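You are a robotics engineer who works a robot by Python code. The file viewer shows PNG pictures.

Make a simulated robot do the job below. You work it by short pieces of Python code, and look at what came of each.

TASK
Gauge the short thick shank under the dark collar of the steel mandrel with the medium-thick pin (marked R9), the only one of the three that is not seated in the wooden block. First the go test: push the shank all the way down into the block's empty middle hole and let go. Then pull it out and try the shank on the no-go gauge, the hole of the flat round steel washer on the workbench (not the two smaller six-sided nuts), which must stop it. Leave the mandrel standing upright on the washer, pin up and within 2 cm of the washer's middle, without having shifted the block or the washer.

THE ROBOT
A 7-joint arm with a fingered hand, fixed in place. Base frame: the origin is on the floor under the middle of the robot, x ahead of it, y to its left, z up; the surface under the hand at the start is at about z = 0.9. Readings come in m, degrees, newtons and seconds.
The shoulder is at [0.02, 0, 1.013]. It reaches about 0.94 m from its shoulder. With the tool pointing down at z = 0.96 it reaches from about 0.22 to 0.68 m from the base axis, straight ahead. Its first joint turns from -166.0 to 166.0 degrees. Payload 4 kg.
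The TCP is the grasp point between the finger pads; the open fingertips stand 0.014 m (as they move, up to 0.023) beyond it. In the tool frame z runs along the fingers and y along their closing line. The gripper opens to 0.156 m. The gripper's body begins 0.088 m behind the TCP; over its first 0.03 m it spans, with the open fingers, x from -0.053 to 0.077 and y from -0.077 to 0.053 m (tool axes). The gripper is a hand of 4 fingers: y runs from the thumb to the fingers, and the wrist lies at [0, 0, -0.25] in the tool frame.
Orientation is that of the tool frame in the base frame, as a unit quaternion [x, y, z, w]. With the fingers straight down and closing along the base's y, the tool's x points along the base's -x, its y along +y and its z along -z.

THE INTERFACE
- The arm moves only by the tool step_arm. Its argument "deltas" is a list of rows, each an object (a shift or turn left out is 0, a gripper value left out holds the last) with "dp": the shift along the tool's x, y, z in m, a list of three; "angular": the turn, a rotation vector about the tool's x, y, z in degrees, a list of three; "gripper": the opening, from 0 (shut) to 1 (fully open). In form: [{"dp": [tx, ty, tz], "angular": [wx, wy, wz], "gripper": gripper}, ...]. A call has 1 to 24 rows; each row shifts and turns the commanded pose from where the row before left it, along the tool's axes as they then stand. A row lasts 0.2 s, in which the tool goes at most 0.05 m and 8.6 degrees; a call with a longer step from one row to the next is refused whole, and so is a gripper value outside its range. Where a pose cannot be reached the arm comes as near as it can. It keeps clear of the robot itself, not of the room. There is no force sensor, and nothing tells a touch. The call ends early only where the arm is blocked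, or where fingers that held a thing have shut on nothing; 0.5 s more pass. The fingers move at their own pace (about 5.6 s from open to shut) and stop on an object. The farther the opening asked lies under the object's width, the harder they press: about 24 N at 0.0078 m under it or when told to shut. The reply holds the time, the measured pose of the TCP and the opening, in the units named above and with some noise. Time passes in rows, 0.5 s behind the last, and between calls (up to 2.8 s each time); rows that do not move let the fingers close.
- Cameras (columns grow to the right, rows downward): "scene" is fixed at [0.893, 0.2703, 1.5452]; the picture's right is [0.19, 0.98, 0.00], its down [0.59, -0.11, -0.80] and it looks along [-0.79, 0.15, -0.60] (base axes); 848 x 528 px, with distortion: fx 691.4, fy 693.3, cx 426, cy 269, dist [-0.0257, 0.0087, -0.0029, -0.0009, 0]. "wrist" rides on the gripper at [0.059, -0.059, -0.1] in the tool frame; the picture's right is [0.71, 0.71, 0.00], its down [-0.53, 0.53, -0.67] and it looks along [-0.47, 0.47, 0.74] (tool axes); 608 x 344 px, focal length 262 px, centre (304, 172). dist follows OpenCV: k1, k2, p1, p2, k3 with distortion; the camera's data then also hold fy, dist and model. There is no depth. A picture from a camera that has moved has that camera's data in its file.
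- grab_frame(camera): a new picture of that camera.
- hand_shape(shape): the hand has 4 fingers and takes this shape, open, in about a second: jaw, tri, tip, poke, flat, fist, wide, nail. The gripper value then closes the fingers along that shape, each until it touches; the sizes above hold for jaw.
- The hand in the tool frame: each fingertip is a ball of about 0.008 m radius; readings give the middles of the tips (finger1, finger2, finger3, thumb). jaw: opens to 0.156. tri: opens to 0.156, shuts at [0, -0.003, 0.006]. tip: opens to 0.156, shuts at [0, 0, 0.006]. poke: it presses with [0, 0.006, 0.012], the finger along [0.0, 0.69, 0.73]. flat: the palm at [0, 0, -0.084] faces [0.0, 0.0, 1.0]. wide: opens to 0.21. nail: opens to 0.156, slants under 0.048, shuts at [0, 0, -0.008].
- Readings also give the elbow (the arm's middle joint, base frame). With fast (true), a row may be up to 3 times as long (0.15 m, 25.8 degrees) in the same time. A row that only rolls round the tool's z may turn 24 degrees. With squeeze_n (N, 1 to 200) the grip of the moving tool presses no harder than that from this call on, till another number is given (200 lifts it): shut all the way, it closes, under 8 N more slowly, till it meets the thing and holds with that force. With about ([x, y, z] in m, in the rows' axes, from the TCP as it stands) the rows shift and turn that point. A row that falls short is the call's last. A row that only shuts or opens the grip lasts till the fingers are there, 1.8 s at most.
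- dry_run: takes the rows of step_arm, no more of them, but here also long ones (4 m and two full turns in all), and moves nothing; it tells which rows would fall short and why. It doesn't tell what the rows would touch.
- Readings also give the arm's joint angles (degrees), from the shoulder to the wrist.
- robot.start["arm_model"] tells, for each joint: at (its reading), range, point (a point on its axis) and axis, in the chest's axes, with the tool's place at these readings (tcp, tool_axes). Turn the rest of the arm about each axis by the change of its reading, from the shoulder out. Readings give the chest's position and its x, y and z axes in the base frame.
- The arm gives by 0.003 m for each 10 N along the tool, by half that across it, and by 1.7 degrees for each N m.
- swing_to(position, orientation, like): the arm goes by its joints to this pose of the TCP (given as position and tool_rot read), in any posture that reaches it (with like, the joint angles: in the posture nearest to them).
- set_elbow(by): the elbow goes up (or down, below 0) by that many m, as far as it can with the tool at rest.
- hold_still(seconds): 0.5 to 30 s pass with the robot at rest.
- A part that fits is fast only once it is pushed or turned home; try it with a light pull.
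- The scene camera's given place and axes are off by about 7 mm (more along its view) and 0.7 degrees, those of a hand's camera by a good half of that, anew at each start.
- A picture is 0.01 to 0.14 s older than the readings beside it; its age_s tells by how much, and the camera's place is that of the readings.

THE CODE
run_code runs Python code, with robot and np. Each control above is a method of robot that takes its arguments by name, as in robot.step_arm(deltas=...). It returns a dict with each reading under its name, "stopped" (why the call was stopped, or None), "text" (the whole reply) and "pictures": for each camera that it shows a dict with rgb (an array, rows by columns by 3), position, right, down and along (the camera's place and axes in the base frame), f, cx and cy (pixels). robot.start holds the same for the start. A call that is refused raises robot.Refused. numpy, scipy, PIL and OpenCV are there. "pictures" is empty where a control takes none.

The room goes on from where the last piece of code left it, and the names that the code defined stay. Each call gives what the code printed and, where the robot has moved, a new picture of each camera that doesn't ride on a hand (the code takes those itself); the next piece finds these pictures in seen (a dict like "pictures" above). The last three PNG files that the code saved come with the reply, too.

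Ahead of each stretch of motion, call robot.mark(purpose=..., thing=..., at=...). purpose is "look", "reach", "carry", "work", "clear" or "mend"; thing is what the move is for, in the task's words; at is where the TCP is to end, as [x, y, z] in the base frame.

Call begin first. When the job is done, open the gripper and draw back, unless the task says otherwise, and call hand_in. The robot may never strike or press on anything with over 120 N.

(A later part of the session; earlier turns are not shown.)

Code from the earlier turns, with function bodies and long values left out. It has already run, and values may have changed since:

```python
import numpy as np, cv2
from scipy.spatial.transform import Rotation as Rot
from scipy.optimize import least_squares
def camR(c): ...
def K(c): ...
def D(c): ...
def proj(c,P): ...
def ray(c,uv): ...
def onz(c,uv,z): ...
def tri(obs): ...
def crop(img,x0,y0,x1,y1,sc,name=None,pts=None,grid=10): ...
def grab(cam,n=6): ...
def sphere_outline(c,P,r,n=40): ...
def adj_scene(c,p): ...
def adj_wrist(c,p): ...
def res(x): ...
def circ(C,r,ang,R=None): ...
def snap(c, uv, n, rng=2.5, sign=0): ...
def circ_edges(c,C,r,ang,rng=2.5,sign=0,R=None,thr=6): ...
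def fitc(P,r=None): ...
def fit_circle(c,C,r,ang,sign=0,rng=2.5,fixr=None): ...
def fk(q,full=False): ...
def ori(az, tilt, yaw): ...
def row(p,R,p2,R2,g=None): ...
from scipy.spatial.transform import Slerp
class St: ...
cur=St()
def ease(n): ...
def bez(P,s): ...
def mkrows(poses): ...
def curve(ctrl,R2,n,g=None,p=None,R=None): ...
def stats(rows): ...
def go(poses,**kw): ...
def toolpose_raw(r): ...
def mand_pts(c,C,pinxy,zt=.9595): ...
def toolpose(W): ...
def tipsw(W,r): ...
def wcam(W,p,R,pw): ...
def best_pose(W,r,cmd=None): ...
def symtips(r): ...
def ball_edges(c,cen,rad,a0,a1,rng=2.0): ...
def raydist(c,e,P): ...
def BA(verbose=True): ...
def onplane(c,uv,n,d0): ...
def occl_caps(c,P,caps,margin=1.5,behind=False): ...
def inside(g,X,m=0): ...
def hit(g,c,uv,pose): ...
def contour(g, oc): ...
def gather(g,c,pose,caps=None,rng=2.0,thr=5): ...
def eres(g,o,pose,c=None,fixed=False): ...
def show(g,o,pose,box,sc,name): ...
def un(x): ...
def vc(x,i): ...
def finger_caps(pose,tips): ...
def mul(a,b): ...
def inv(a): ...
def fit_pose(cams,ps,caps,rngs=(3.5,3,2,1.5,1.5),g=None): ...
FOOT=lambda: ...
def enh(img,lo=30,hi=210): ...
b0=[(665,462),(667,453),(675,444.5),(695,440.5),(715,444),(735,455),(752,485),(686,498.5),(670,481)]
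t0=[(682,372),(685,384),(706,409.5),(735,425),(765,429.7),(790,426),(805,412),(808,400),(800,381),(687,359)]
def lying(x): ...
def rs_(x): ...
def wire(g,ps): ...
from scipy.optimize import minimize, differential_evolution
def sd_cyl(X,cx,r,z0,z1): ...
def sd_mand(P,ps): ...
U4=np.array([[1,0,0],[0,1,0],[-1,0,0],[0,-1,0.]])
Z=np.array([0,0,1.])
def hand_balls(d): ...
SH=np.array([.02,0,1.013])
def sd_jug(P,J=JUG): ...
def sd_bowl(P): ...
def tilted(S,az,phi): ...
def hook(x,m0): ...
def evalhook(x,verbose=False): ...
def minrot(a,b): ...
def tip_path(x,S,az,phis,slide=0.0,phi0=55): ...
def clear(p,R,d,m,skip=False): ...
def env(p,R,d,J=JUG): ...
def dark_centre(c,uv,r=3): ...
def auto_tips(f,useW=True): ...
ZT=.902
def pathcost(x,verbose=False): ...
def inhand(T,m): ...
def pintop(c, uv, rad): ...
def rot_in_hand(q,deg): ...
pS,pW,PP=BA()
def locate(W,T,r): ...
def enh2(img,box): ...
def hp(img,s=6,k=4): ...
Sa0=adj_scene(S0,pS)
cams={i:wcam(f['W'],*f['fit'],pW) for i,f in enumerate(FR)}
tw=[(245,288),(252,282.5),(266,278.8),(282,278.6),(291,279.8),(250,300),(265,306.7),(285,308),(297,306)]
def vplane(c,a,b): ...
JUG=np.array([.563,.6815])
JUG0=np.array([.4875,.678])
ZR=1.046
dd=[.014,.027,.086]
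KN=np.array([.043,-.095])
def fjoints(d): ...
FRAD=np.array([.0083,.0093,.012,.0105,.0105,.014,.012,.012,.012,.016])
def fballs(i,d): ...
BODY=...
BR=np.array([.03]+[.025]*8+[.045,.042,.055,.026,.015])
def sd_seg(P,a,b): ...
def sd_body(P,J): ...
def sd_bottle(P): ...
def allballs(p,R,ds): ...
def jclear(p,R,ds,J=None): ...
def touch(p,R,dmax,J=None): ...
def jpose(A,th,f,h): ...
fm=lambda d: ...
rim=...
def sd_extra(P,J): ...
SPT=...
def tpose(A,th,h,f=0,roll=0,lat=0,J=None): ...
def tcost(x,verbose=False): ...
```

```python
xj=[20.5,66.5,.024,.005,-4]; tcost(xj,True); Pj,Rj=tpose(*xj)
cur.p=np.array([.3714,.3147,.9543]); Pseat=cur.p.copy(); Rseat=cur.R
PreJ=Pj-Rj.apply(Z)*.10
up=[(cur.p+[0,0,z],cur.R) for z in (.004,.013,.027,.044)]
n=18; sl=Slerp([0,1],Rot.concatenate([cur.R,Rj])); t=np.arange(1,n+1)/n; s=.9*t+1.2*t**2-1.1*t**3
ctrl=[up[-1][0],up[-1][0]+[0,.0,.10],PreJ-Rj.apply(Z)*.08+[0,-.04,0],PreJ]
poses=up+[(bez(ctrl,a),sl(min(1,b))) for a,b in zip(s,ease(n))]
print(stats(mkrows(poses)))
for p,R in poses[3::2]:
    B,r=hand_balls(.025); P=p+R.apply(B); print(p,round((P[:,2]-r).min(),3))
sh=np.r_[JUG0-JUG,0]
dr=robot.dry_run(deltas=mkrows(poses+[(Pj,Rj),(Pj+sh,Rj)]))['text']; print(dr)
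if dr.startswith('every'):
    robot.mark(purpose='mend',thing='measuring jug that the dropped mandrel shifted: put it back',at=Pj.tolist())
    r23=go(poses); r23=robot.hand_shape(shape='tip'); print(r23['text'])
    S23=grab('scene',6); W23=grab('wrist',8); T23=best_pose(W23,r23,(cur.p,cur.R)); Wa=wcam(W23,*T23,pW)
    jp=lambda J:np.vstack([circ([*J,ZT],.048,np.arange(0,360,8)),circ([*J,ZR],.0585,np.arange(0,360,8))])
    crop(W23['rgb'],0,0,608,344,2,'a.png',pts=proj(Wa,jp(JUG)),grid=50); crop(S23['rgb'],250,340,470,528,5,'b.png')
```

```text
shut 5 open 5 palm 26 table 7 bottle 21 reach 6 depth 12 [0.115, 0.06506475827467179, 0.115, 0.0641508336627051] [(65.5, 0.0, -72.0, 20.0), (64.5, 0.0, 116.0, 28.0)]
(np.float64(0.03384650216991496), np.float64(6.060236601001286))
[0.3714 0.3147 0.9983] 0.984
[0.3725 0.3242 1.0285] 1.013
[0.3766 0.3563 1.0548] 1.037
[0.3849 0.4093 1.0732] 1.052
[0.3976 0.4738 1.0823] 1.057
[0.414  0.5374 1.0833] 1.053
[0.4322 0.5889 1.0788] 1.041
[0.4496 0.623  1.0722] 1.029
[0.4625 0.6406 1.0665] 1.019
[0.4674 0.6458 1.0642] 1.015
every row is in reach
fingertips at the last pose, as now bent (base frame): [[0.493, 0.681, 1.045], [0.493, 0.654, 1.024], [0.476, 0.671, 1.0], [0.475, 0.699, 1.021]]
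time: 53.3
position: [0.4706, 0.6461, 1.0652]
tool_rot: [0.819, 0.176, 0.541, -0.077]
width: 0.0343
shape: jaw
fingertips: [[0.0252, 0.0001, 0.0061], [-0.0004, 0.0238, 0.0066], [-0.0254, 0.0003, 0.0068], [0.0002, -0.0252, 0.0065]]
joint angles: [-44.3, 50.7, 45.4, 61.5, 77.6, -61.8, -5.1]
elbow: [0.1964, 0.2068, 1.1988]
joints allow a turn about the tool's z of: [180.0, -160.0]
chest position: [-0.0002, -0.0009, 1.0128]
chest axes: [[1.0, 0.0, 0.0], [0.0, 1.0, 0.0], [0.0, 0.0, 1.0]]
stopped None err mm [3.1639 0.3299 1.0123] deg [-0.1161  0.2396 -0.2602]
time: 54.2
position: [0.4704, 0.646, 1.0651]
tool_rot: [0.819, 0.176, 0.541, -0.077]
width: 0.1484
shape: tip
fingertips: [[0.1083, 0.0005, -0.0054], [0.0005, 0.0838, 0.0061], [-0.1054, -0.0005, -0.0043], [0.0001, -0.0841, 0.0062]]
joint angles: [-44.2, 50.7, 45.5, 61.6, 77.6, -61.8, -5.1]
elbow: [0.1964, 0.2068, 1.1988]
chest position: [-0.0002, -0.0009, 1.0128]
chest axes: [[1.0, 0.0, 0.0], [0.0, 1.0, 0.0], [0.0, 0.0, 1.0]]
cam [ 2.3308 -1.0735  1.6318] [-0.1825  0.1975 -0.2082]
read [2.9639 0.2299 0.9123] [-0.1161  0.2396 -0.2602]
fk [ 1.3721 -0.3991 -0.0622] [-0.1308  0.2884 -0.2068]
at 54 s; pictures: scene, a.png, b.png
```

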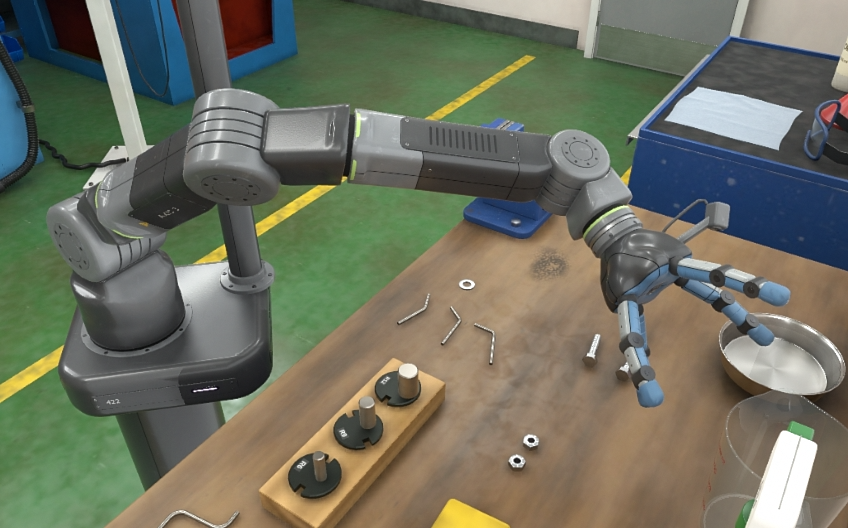

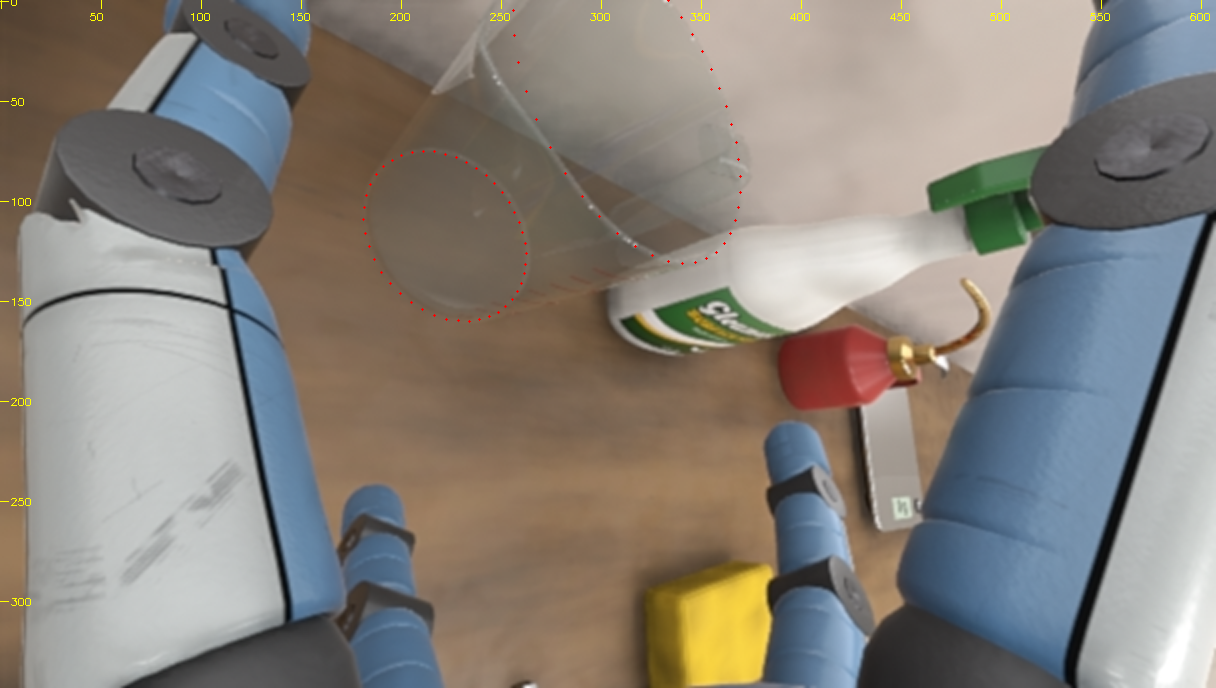

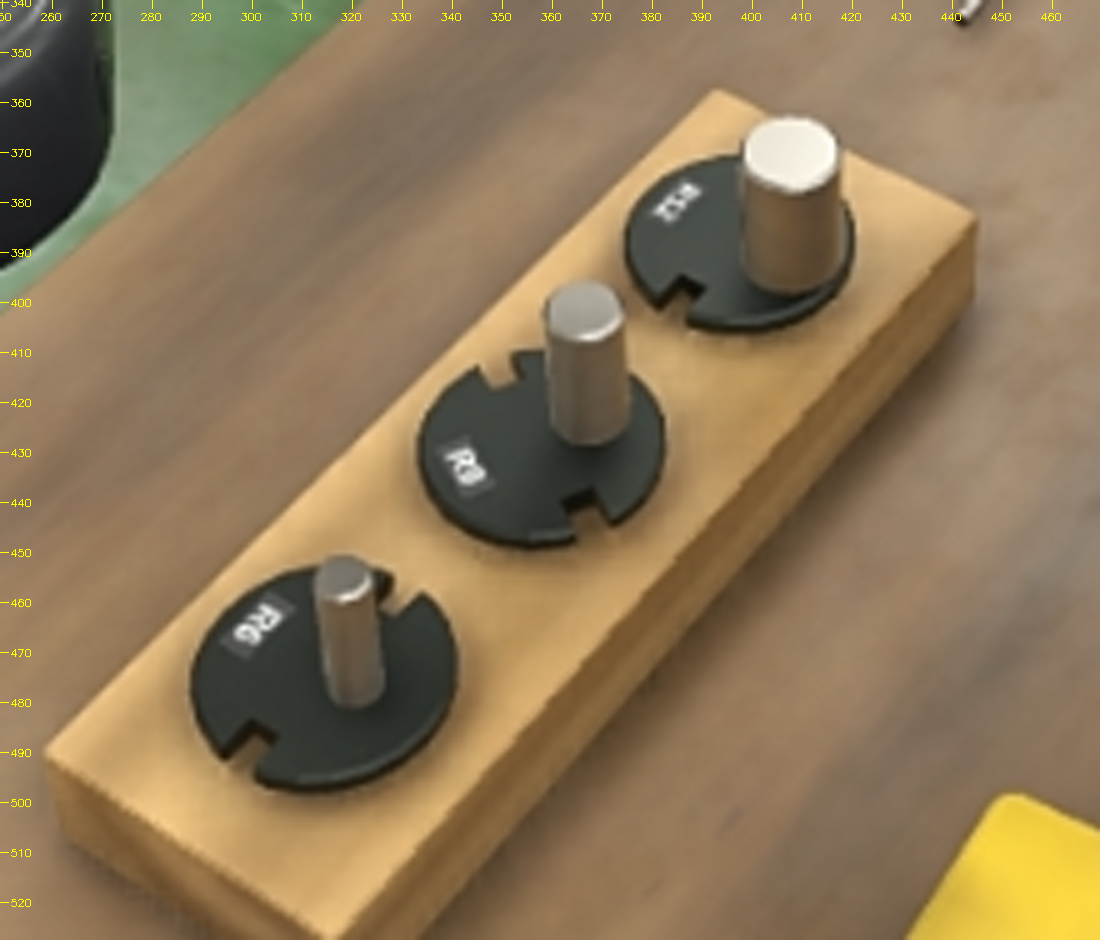

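```python
cur.p=cur.p+[.0015,-.0003,.0006]; cur.R=Rot.from_rotvec(np.radians([-.1,.15,-.15]))*cur.R
poses=curve([Pj],Rj,10)
for p,R,_ in poses[3:]: print(fm(jclear(p,R,[.107,.084,.107,.084])))
robot.mark(purpose='mend',thing='measuring jug that the dropped mandrel shifted: put it back',at=Pj.tolist())
r24=go(poses); S24=grab('scene',6); W24=grab('wrist',8); T24=best_pose(W24,r24,(cur.p,cur.R)); Wa=wcam(W24,*T24,pW)
crop(W24['rgb'],0,0,608,344,2,'a.png',pts=proj(Wa,jp(JUG)),grid=50); crop(S24['rgb'],620,290,848,528,4,'b.png',pts=proj(Sa0,jp(JUG)))
print(touch(*T24,.086)[1::2])
```

```text
fing 38 palm 96 extra 28 bottle 80 wall 94 table 45 bowl 132 reach 41
fing 30 palm 80 extra 22 bottle 69 wall 81 table 39 bowl 130 reach 33
fing 24 palm 65 extra 18 bottle 56 wall 68 table 33 bowl 129 reach 24
fing 18 palm 51 extra 16 bottle 45 wall 57 table 27 bowl 129 reach 16
fing 9 palm 40 extra 11 bottle 37 wall 48 table 22 bowl 130 reach 9
fing 3 palm 33 extra 7 bottle 32 wall 42 table 19 bowl 131 reach 5
fing 0 palm 31 extra 7 bottle 31 wall 40 table 18 bowl 131 reach 4
time: 56.7
position: [0.5522, 0.6761, 1.0249]
tool_rot: [0.817, 0.179, 0.543, -0.081]
width: 0.1543
shape: tip
fingertips: [[0.1134, 0.0007, -0.0103], [0.0008, 0.0858, 0.0058], [-0.1133, -0.0007, -0.0111], [0.001, -0.0862, 0.0054]]
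joint angles: [-50.1, 68.1, 43.9, 32.2, 77.5, -53.7, -19.1]
elbow: [0.2001, 0.2567, 1.1088]
joints allow a turn about the tool's z of: [190.0, -150.0]
chest position: [-0.0002, -0.0009, 1.0128]
chest axes: [[1.0, 0.0, 0.0], [0.0, 1.0, 0.0], [0.0, 0.0, 1.0]]
stopped None err mm [-1.1345 -1.7862  0.5873] deg [ 0.1306 -0.0177  0.2919]
cam [-1.4646 -0.1868 -0.0328] [ 0.114  -0.0903  0.209 ]
read [-1.1345 -1.7862  0.5873] [ 0.1306 -0.0177  0.2919]
fk [-1.2887 -1.1043 -0.5749] [ 0.1641 -0.0661  0.1546]
[(np.float64(65.0), 0, -73, 20), (np.float64(65.0), 0, 118, 28)]
at 57 s; pictures: scene, a.png, b.png
```

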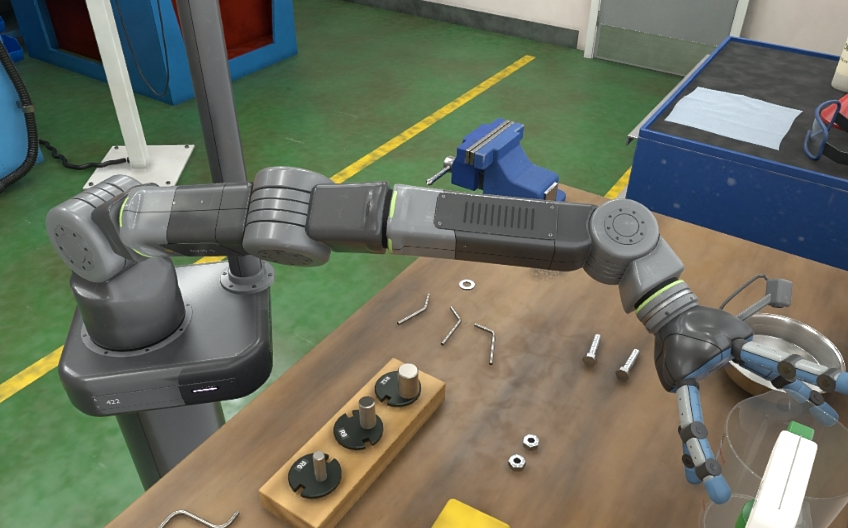

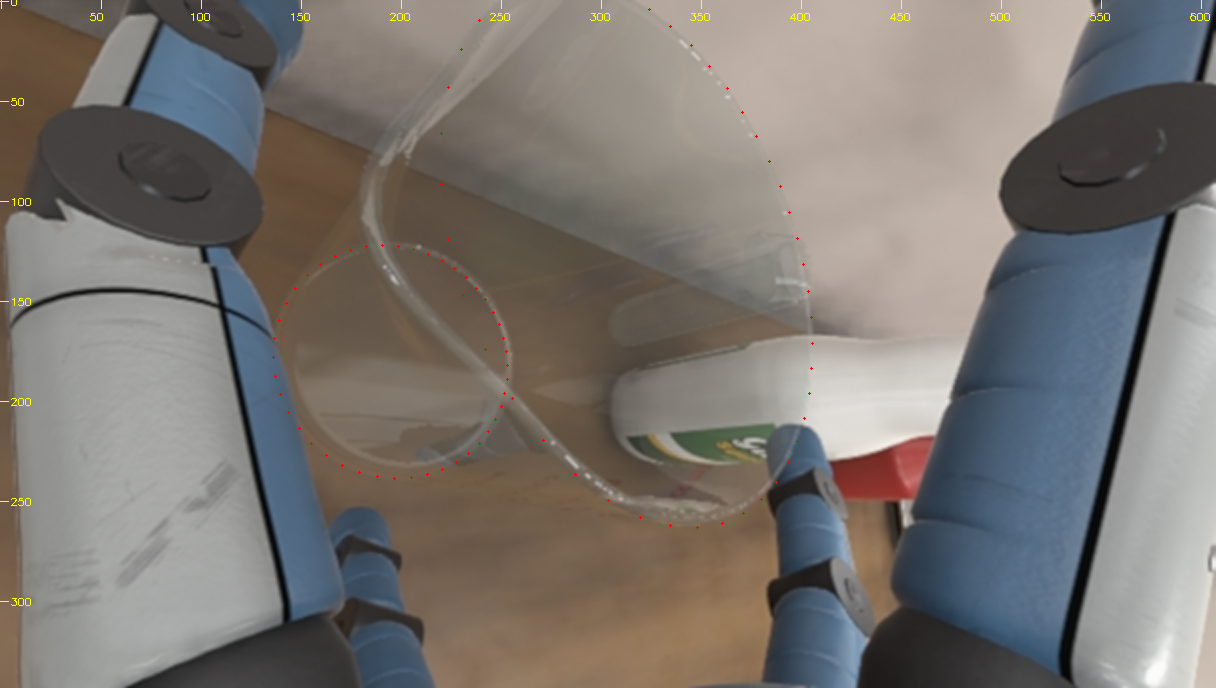

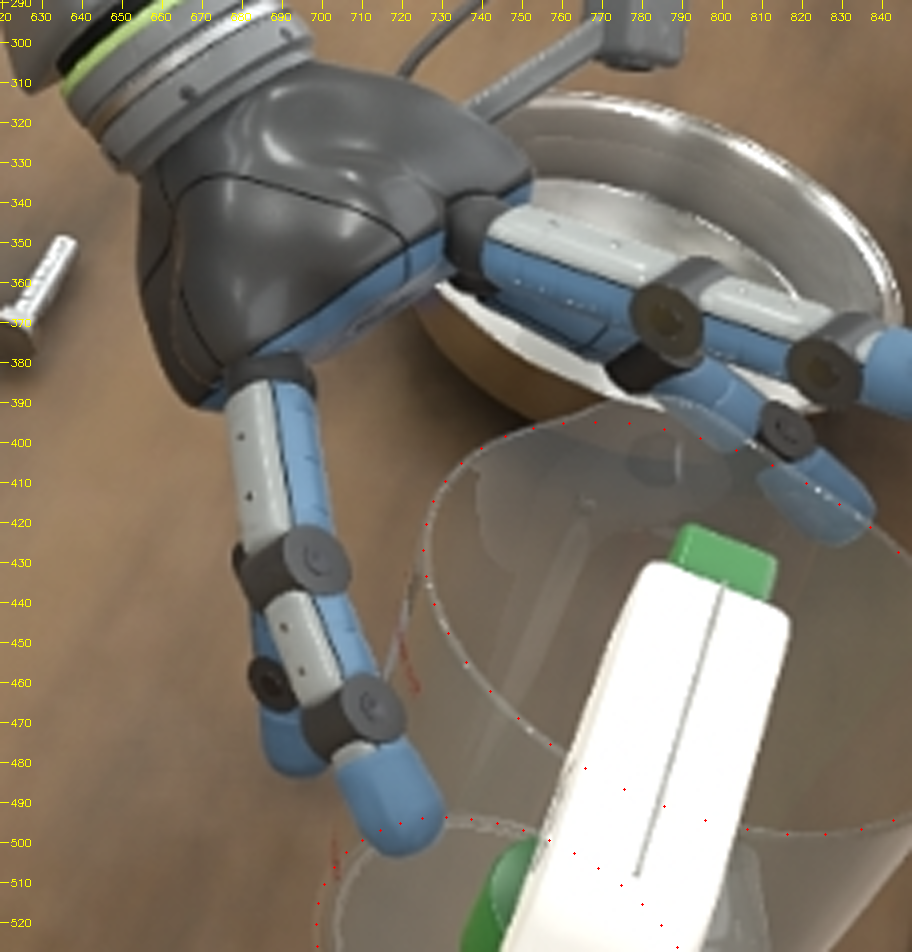

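```python
cur.p=cur.p+[-.0008,-.0006,0]; Pj2=cur.p+[.0019,.0007,0]
robot.mark(purpose='mend',thing='measuring jug that the dropped mandrel shifted: put it back',at=Pj2.tolist())
r25=go([(Pj2,Rj,.69),(Pj2,Rj,.69)]+[(Pj2,Rj)]*1,squeeze_n=10); S25=grab('scene',6); W25=grab('wrist',8); T25=best_pose(W25,r25,(cur.p,cur.R)); Wa=wcam(W25,*T25,pW)
crop(W25['rgb'],0,0,608,344,2,'a.png',pts=proj(Wa,jp(JUG)),grid=50); crop(S25['rgb'],620,290,848,528,4,'b.png',pts=proj(Sa0,jp(JUG)));
```

```text
time: 57.8
position: [0.5528, 0.6777, 1.0264]
tool_rot: [0.816, 0.178, 0.544, -0.08]
width: 0.1174
shape: tip
fingertips: [[0.1124, 0.0005, -0.0085], [0.0009, 0.0658, 0.0059], [-0.1133, -0.0007, -0.0111], [-0.0004, -0.0643, 0.0062]]
joint angles: [-50.9, 69.2, 44.1, 29.6, 77.8, -53.5, -20.7]
elbow: [0.1975, 0.2596, 1.1044]
joints allow a turn about the tool's z of: [190.0, -150.0]
chest position: [-0.0002, -0.0009, 1.0128]
chest axes: [[1.0, 0.0, 0.0], [0.0, 1.0, 0.0], [0.0, 0.0, 1.0]]
stopped None err mm [-1.6345 -0.2862  2.0873] deg [ 0.1286 -0.1848  0.1475]
cam [-0.0653  1.6861  1.8951] [ 0.1964 -0.2708  0.2373]
read [-1.6345 -0.2862  2.0873] [ 0.1286 -0.1848  0.1475]
fk [0.0656 0.2881 0.071 ] [ 0.1071 -0.1639  0.1464]
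at 58 s; pictures: scene, a.png, b.png
```

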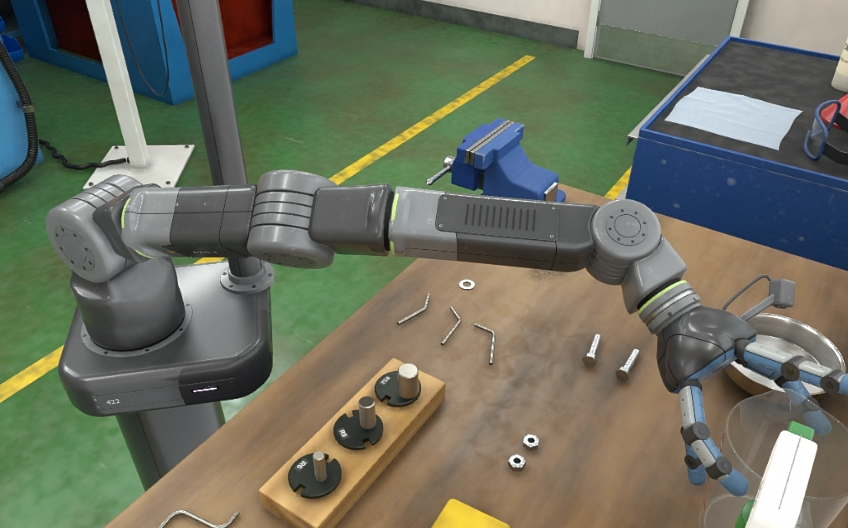

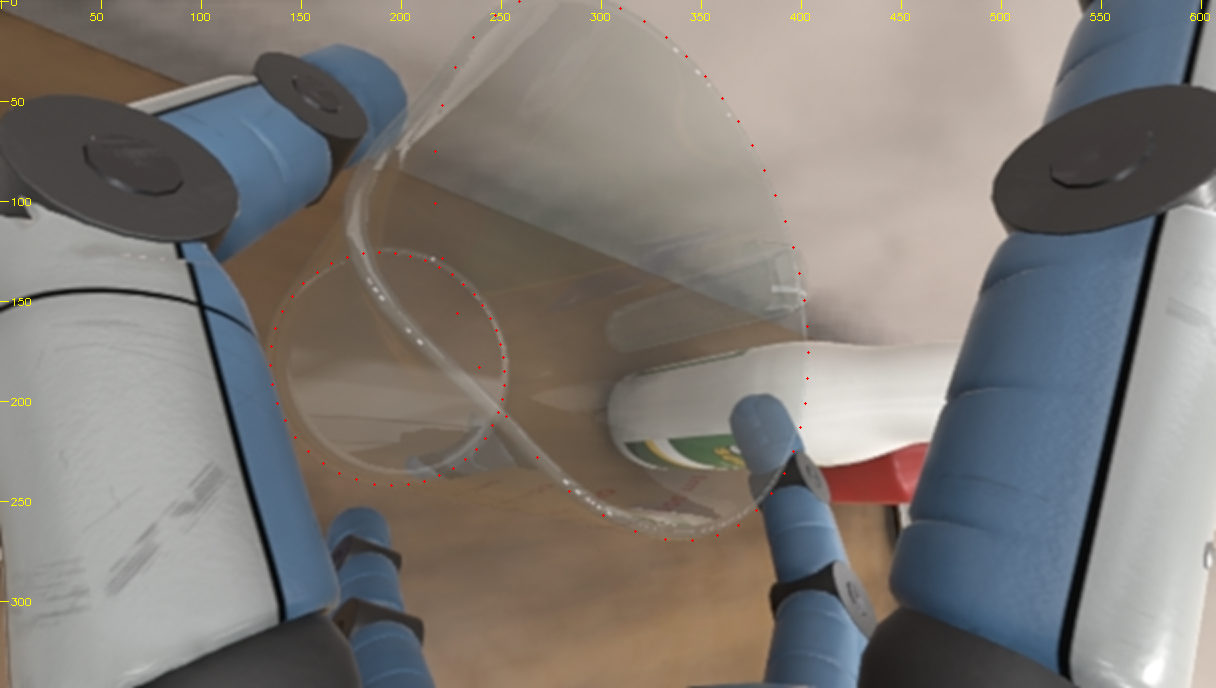

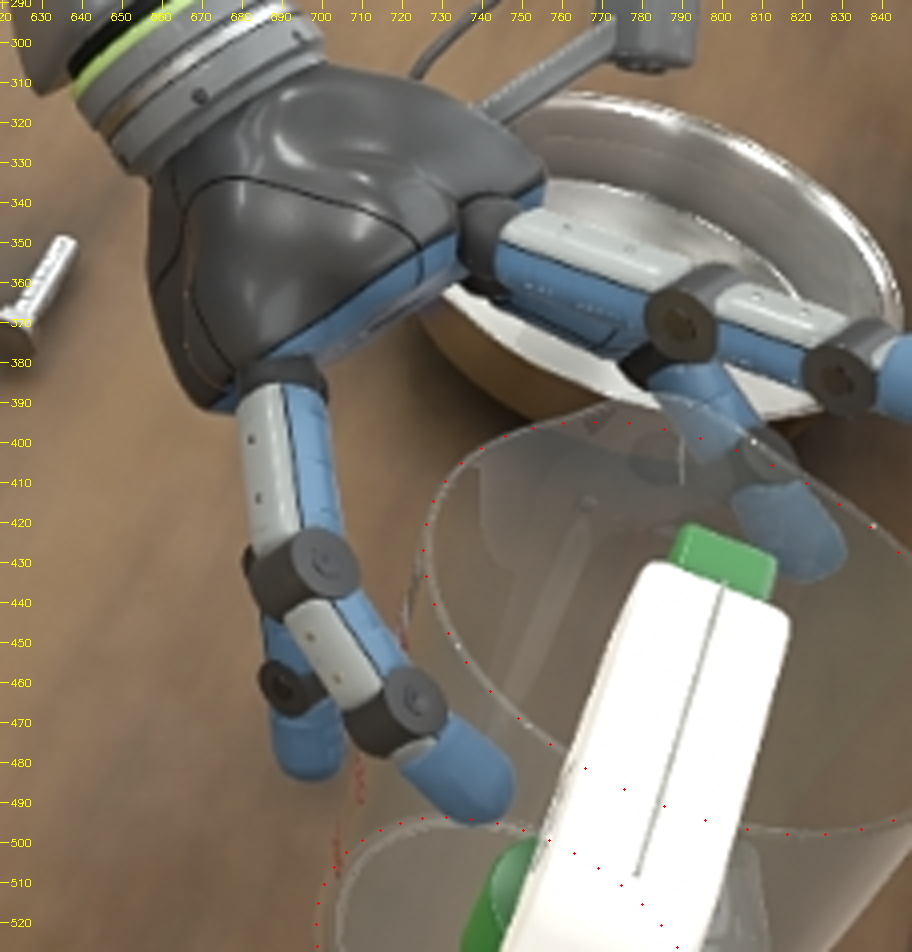

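```python
sh=np.r_[JUG0-JUG,0]
robot.mark(purpose='mend',thing='measuring jug: carry it back to its place',at=(Pj2+sh).tolist())
poses=[(Pj2,Rj)]*2+curve([Pj2+[-.001,-.001,.005],Pj2+sh*.25+[0,0,.004]],Rj,5)
r26=go(poses); S26=grab('scene',6); W26=grab('wrist',8); T26=best_pose(W26,r26,(cur.p,cur.R)); Wa=wcam(W26,*T26,pW)
crop(W26['rgb'],0,0,608,344,2,'a.png',pts=proj(Wa,jp(JUG)+cur.p-Pj2),grid=50); crop(S26['rgb'],620,290,848,528,4,'b.png',pts=proj(Sa0,jp(JUG)+cur.p-Pj2));
```

```text
time: 59.8
position: [0.5359, 0.6788, 1.0295]
tool_rot: [0.817, 0.178, 0.543, -0.079]
width: 0.1097
shape: tip
fingertips: [[0.1008, -0.0005, -0.0005], [0.0001, 0.061, 0.0055], [-0.0968, -0.0001, 0.0009], [-0.0002, -0.068, 0.006]]
joint angles: [-49.9, 65.8, 43.7, 36.4, 77.0, -55.2, -16.5]
elbow: [0.1975, 0.2548, 1.1208]
joints allow a turn about the tool's z of: [190.0, -150.0]
chest position: [-0.0002, -0.0009, 1.0128]
chest axes: [[1.0, 0.0, 0.0], [0.0, 1.0, 0.0], [0.0, 0.0, 1.0]]
stopped None err mm [0.3405 1.6888 1.1873] deg [ 0.0055 -0.0493  0.074 ]
cam [1.3855 1.7964 1.0375] [ 0.1497 -0.1501  0.1778]
read [0.3405 1.6888 1.1873] [ 0.0055 -0.0493  0.074 ]
fk [0.3982 1.7377 0.7645] [ 0.1719 -0.1082  0.2092]
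at 60 s; pictures: scene, a.png, b.png
```

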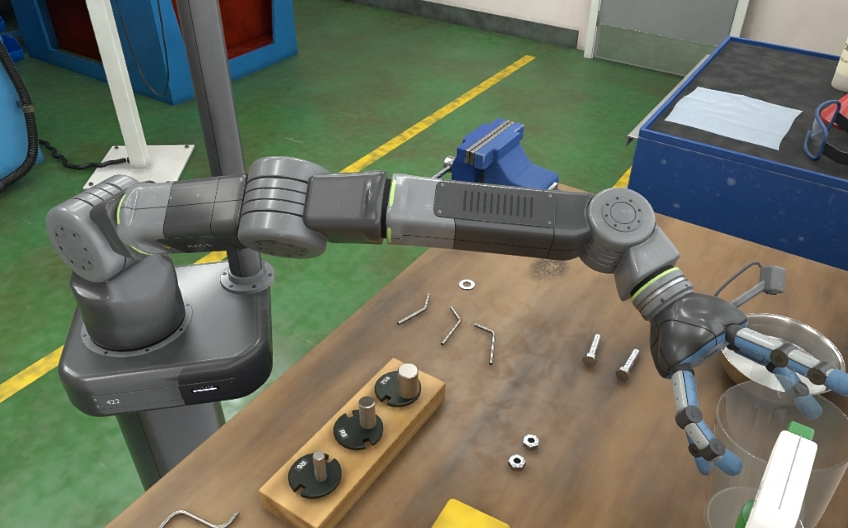

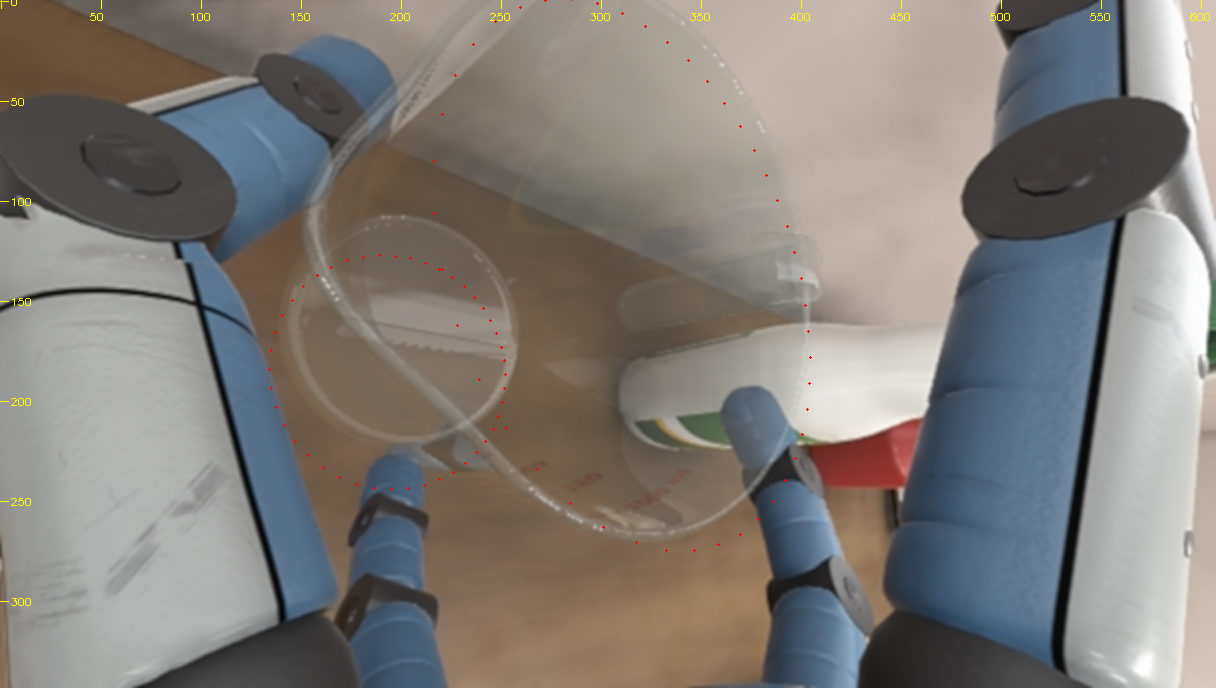

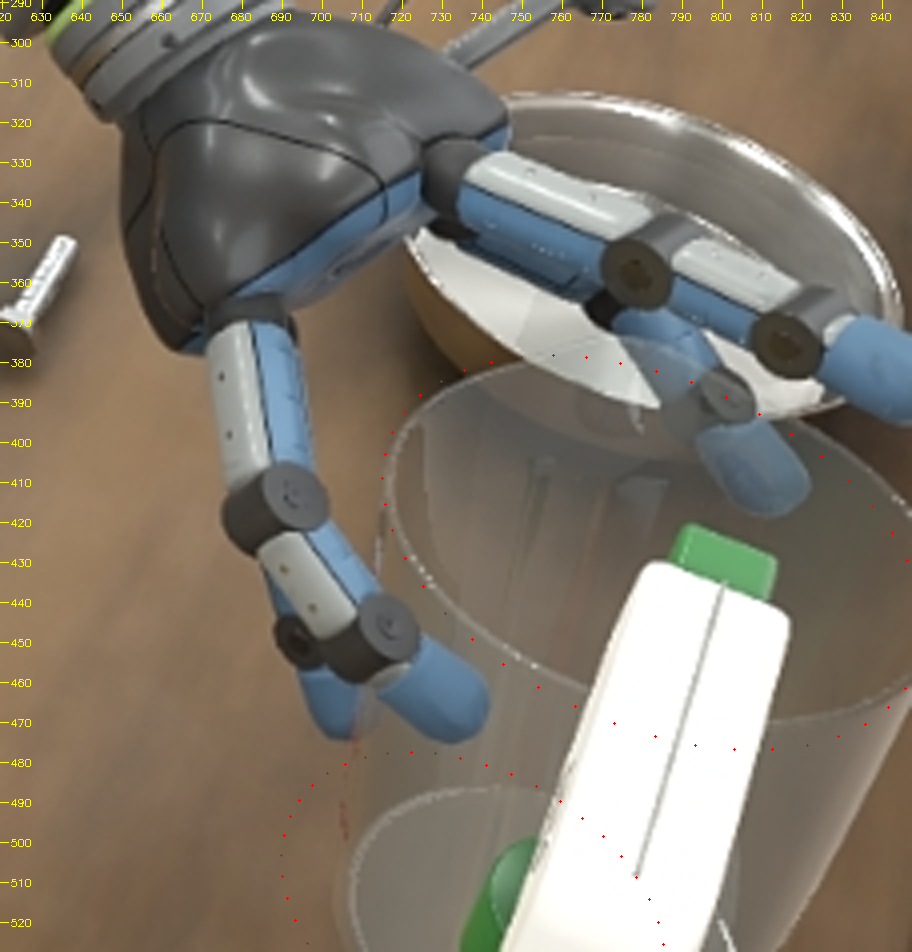

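```python
def fit_jug(data,J):
    def rr(x):
        R=Rot.from_rotvec([x[3],x[4],0]); n=R.apply(Z); out=[]
        for c,uv,h,rad in data:
            C=x[:3]+n*h; out.append((np.linalg.norm(onplane(c,uv,n,n@C)-C,axis=1)-rad)/.001)
        return np.concatenate(out)
    o=least_squares(rr,[*J,ZT,0,0],x_scale=1e-3,loss='soft_l1'); n=Rot.from_rotvec([*o.x[3:],0]).apply(Z)
    print('base',o.x[:3],'axis',n,'tilt %.1f'%np.degrees(np.arccos(n[2])),'lowest %.4f'%(o.x[2]-.047*np.hypot(*n[:2])),np.std(o.fun)); return o.x[:3],n
fit_jug([(Sa0,b0,.003,.0467),(Sa0,t0,.144,.0584),(cams[0],tw,.144,.0584)],JUG0)
jb,jn=fit_jug([(Sa0,[(707,512),(709,502),(716,493),(728,488),(745,486.5)],.003,.0467),(Sa0,[(717,410),(721,394),(722,429),(735,444),(753,456),(812,469),(830,467),(845,461),(838,413)],.144,.0584),
 (Wa,[(145,160),(160,122),(195,107),(230,118),(250,145),(256,175),(240,205),(200,219),(165,202)],.003,.046),(Wa,[(360,32),(380,63),(394,110),(385,232),(350,261),(320,267),(290,260),(265,243)],.144,.0584)],JUG+sh[:2]*.25)
tw_=T26[0]+T26[1].apply(r26['fingertips'])
for t in tw_:
    v=t-jb; h=v@jn; rad=v-h*jn; print('tip height %.3f radius %.4f az %.0f'%(h,np.linalg.norm(rad),np.degrees(np.arctan2(rad[1],rad[0]))))
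```

```text
base [0.4865 0.6794 0.9   ] axis [ 0.0011 -0.0011  1.    ] tilt 0.1 lowest 0.8999 0.7408791993409277
base [0.557  0.692  0.9063] axis [-0.1035 -0.0501  0.9934] tilt 6.6 lowest 0.9009 1.2432875604371796
tip height 0.212 radius 0.0403 az 27
tip height 0.127 radius 0.0646 az -72
tip height 0.041 radius 0.0582 az -148
tip height 0.117 radius 0.0644 az 117
at 60 s; pictures: none, as the robot has not moved
```

```python
cur.p,cur.R=T26[0].copy(),T26[1]
Rf=minrot(jn,Z)*cur.R; base_t=cur.R.inv().apply(jb-cur.p); B1=np.array([.4868,.679,.9012])
n=11; sl=Slerp([0,1],Rot.concatenate([cur.R,Rf])); poses=[]
for s in ease(n):
    R=sl(min(1,s*1.3)); b=bez([jb,jb+[-.012,-.002,.004],B1+[.004,0,.009],B1],s); poses.append((b-R.apply(base_t),R))
print([round(np.linalg.norm(p-R.apply(Z)*.25-SH),3) for p,R in poses],stats(mkrows(poses)))
dr=robot.dry_run(deltas=mkrows(poses))['text']; print(dr)
if dr.startswith('every'):
    robot.mark(purpose='mend',thing='measuring jug: carry it back to its place',at=poses[-1][0].tolist())
    r27=go(poses); S27=grab('scene',6); W27=grab('wrist',8); T27=best_pose(W27,r27,(cur.p,cur.R)); Wa=wcam(W27,*T27,pW)
    crop(W27['rgb'],0,0,608,344,2,'a.png',pts=proj(Wa,jp(JUG0)),grid=50); crop(S27['rgb'],620,290,848,528,4,'b.png',pts=np.array(b0+t0+[(731,336.5)]));
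```

```text
[np.float64(0.68), np.float64(0.68), np.float64(0.68), np.float64(0.678), np.float64(0.675), np.float64(0.672), np.float64(0.67), np.float64(0.668), np.float64(0.665), np.float64(0.664), np.float64(0.664)] (np.float64(0.010906796302610685), np.float64(1.2214357171519554))
every row is in reach
fingertips at the last pose, as now bent (base frame): [[0.522, 0.696, 1.112], [0.507, 0.617, 1.027], [0.437, 0.647, 0.941], [0.458, 0.735, 1.017]]
time: 62.3
position: [0.48, 0.6718, 1.0278]
tool_rot: [0.845, 0.187, 0.495, -0.069]
width: 0.1175
shape: tip
fingertips: [[0.0892, 0.0006, 0.0044], [0.002, 0.0613, 0.0061], [-0.0921, -0.0003, 0.0036], [-0.0003, -0.0657, 0.0071]]
joint angles: [-48.5, 59.9, 47.1, 46.8, 82.0, -62.1, -15.8]
elbow: [0.1954, 0.2383, 1.1526]
joints allow a turn about the tool's z of: [190.0, -150.0]
chest position: [-0.0002, -0.0009, 1.0128]
chest axes: [[1.0, 0.0, 0.0], [0.0, 1.0, 0.0], [0.0, 0.0, 1.0]]
stopped None err mm [ 1.0246 -0.3076  1.5897] deg [0.039  0.0663 0.0047]
cam [ 0.5529 -0.9437  1.6785] [ 0.0102 -0.0549  0.0958]
read [ 1.0246 -0.3076  1.5897] [0.039  0.0663 0.0047]
fk [-0.1737 -0.6777  0.1063] [-0.0401  0.0666  0.0642]
at 62 s; pictures: scene, a.png, b.png
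```

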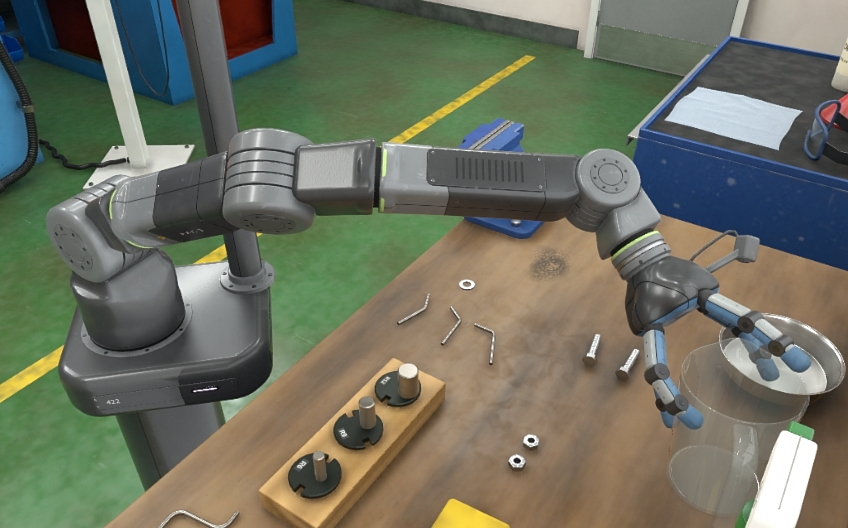

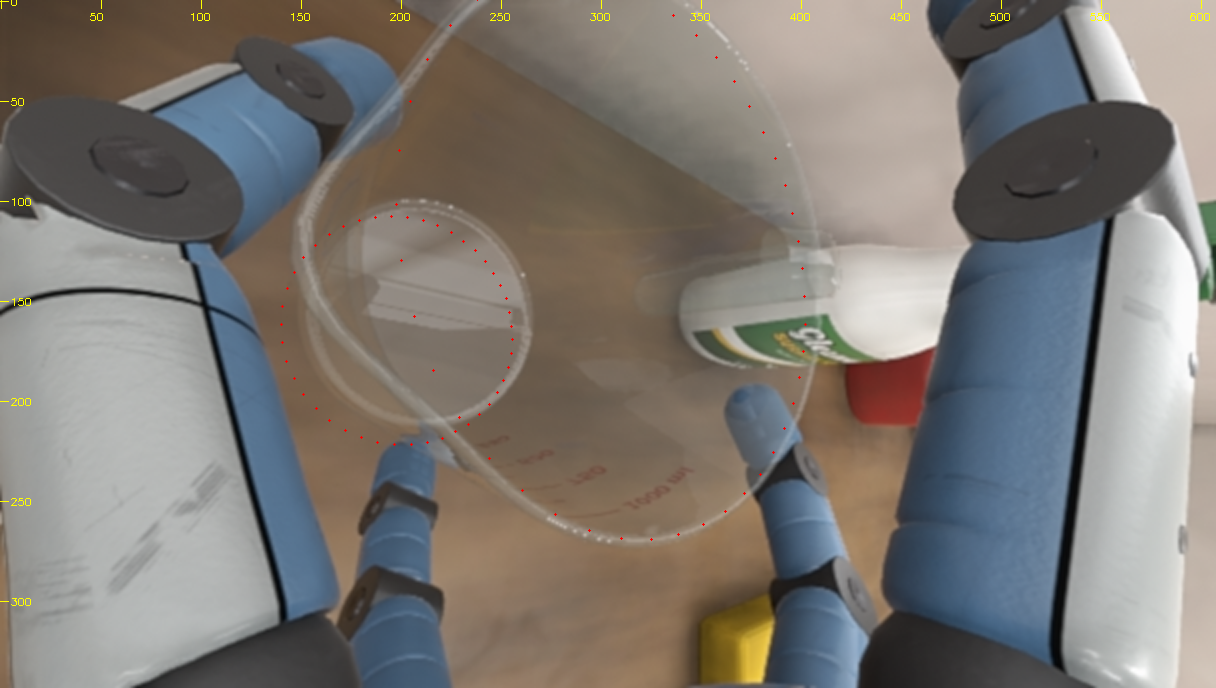

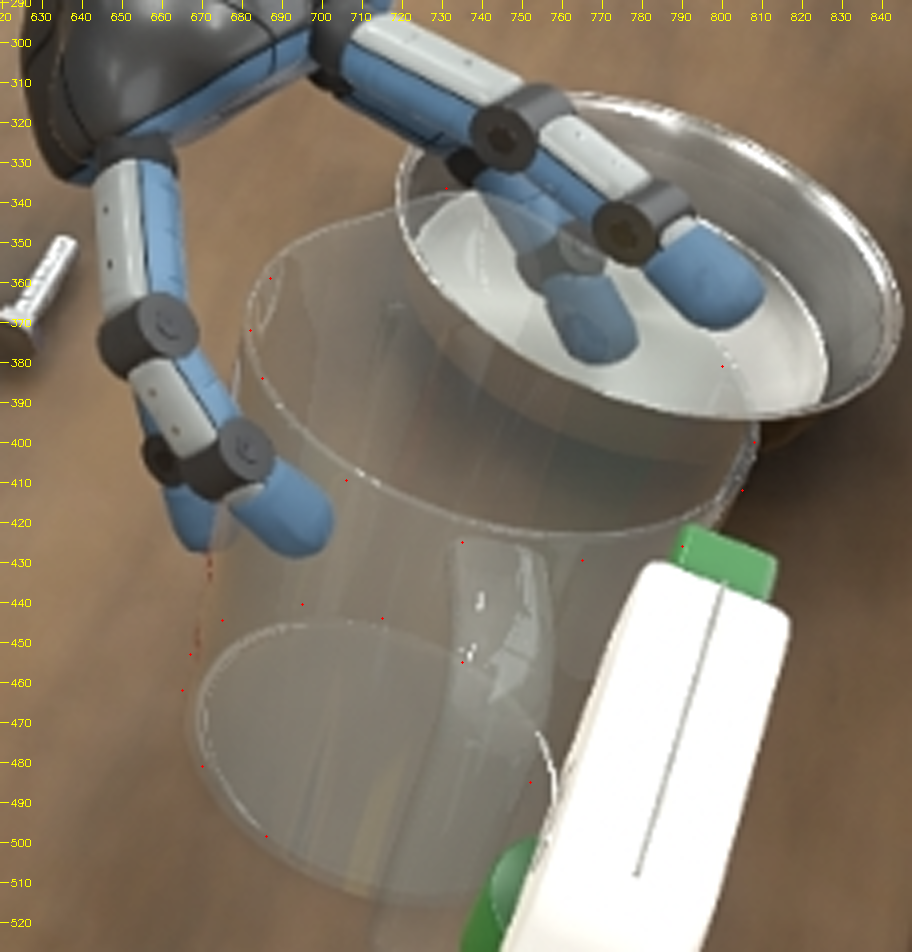

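```python
robot.mark(purpose='mend',thing='measuring jug: set it down and let go',at=(cur.p-[0,0,.003]).tolist())
Pl=cur.p-[0,0,.0035]
r28=go([(cur.p-[0,0,.0015],cur.R),(Pl,cur.R),(Pl,cur.R,1.0)]); S28=grab('scene',6); W28=grab('wrist',8); T28=best_pose(W28,r28,(cur.p,cur.R)); Wa=wcam(W28,*T28,pW)
crop(W28['rgb'],0,0,608,344,2,'a.png',pts=proj(Wa,jp(JUG0)),grid=50); crop(S28['rgb'],620,290,848,528,4,'b.png',pts=np.array(b0+t0+[(731,336.5)]));
```

```text
time: 64.3
position: [0.4784, 0.671, 1.0217]
tool_rot: [0.845, 0.188, 0.495, -0.068]
width: 0.1554
shape: tip
fingertips: [[0.1133, 0.0, -0.0105], [0.0002, 0.0866, 0.0058], [-0.1139, -0.0001, -0.0106], [0.0006, -0.085, 0.0054]]
joint angles: [-48.3, 60.0, 46.8, 47.4, 81.7, -61.8, -15.0]
elbow: [0.1961, 0.2378, 1.1555]
joints allow a turn about the tool's z of: [190.0, -150.0]
chest position: [-0.0002, -0.0009, 1.0128]
chest axes: [[1.0, 0.0, 0.0], [0.0, 1.0, 0.0], [0.0, 0.0, 1.0]]
stopped None err mm [-0.5754 -1.1076 -1.0103] deg [-0.1147  0.037   0.0448]
cam [ 1.214  -0.2885 -1.0749] [ 0.0059 -0.0136  0.1417]
read [-0.5754 -1.1076 -1.0103] [-0.1147  0.037   0.0448]
fk [ 1.0671 -1.335  -1.0147] [ 0.0207 -0.0084 -0.0233]
at 64 s; pictures: scene, a.png, b.png
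```

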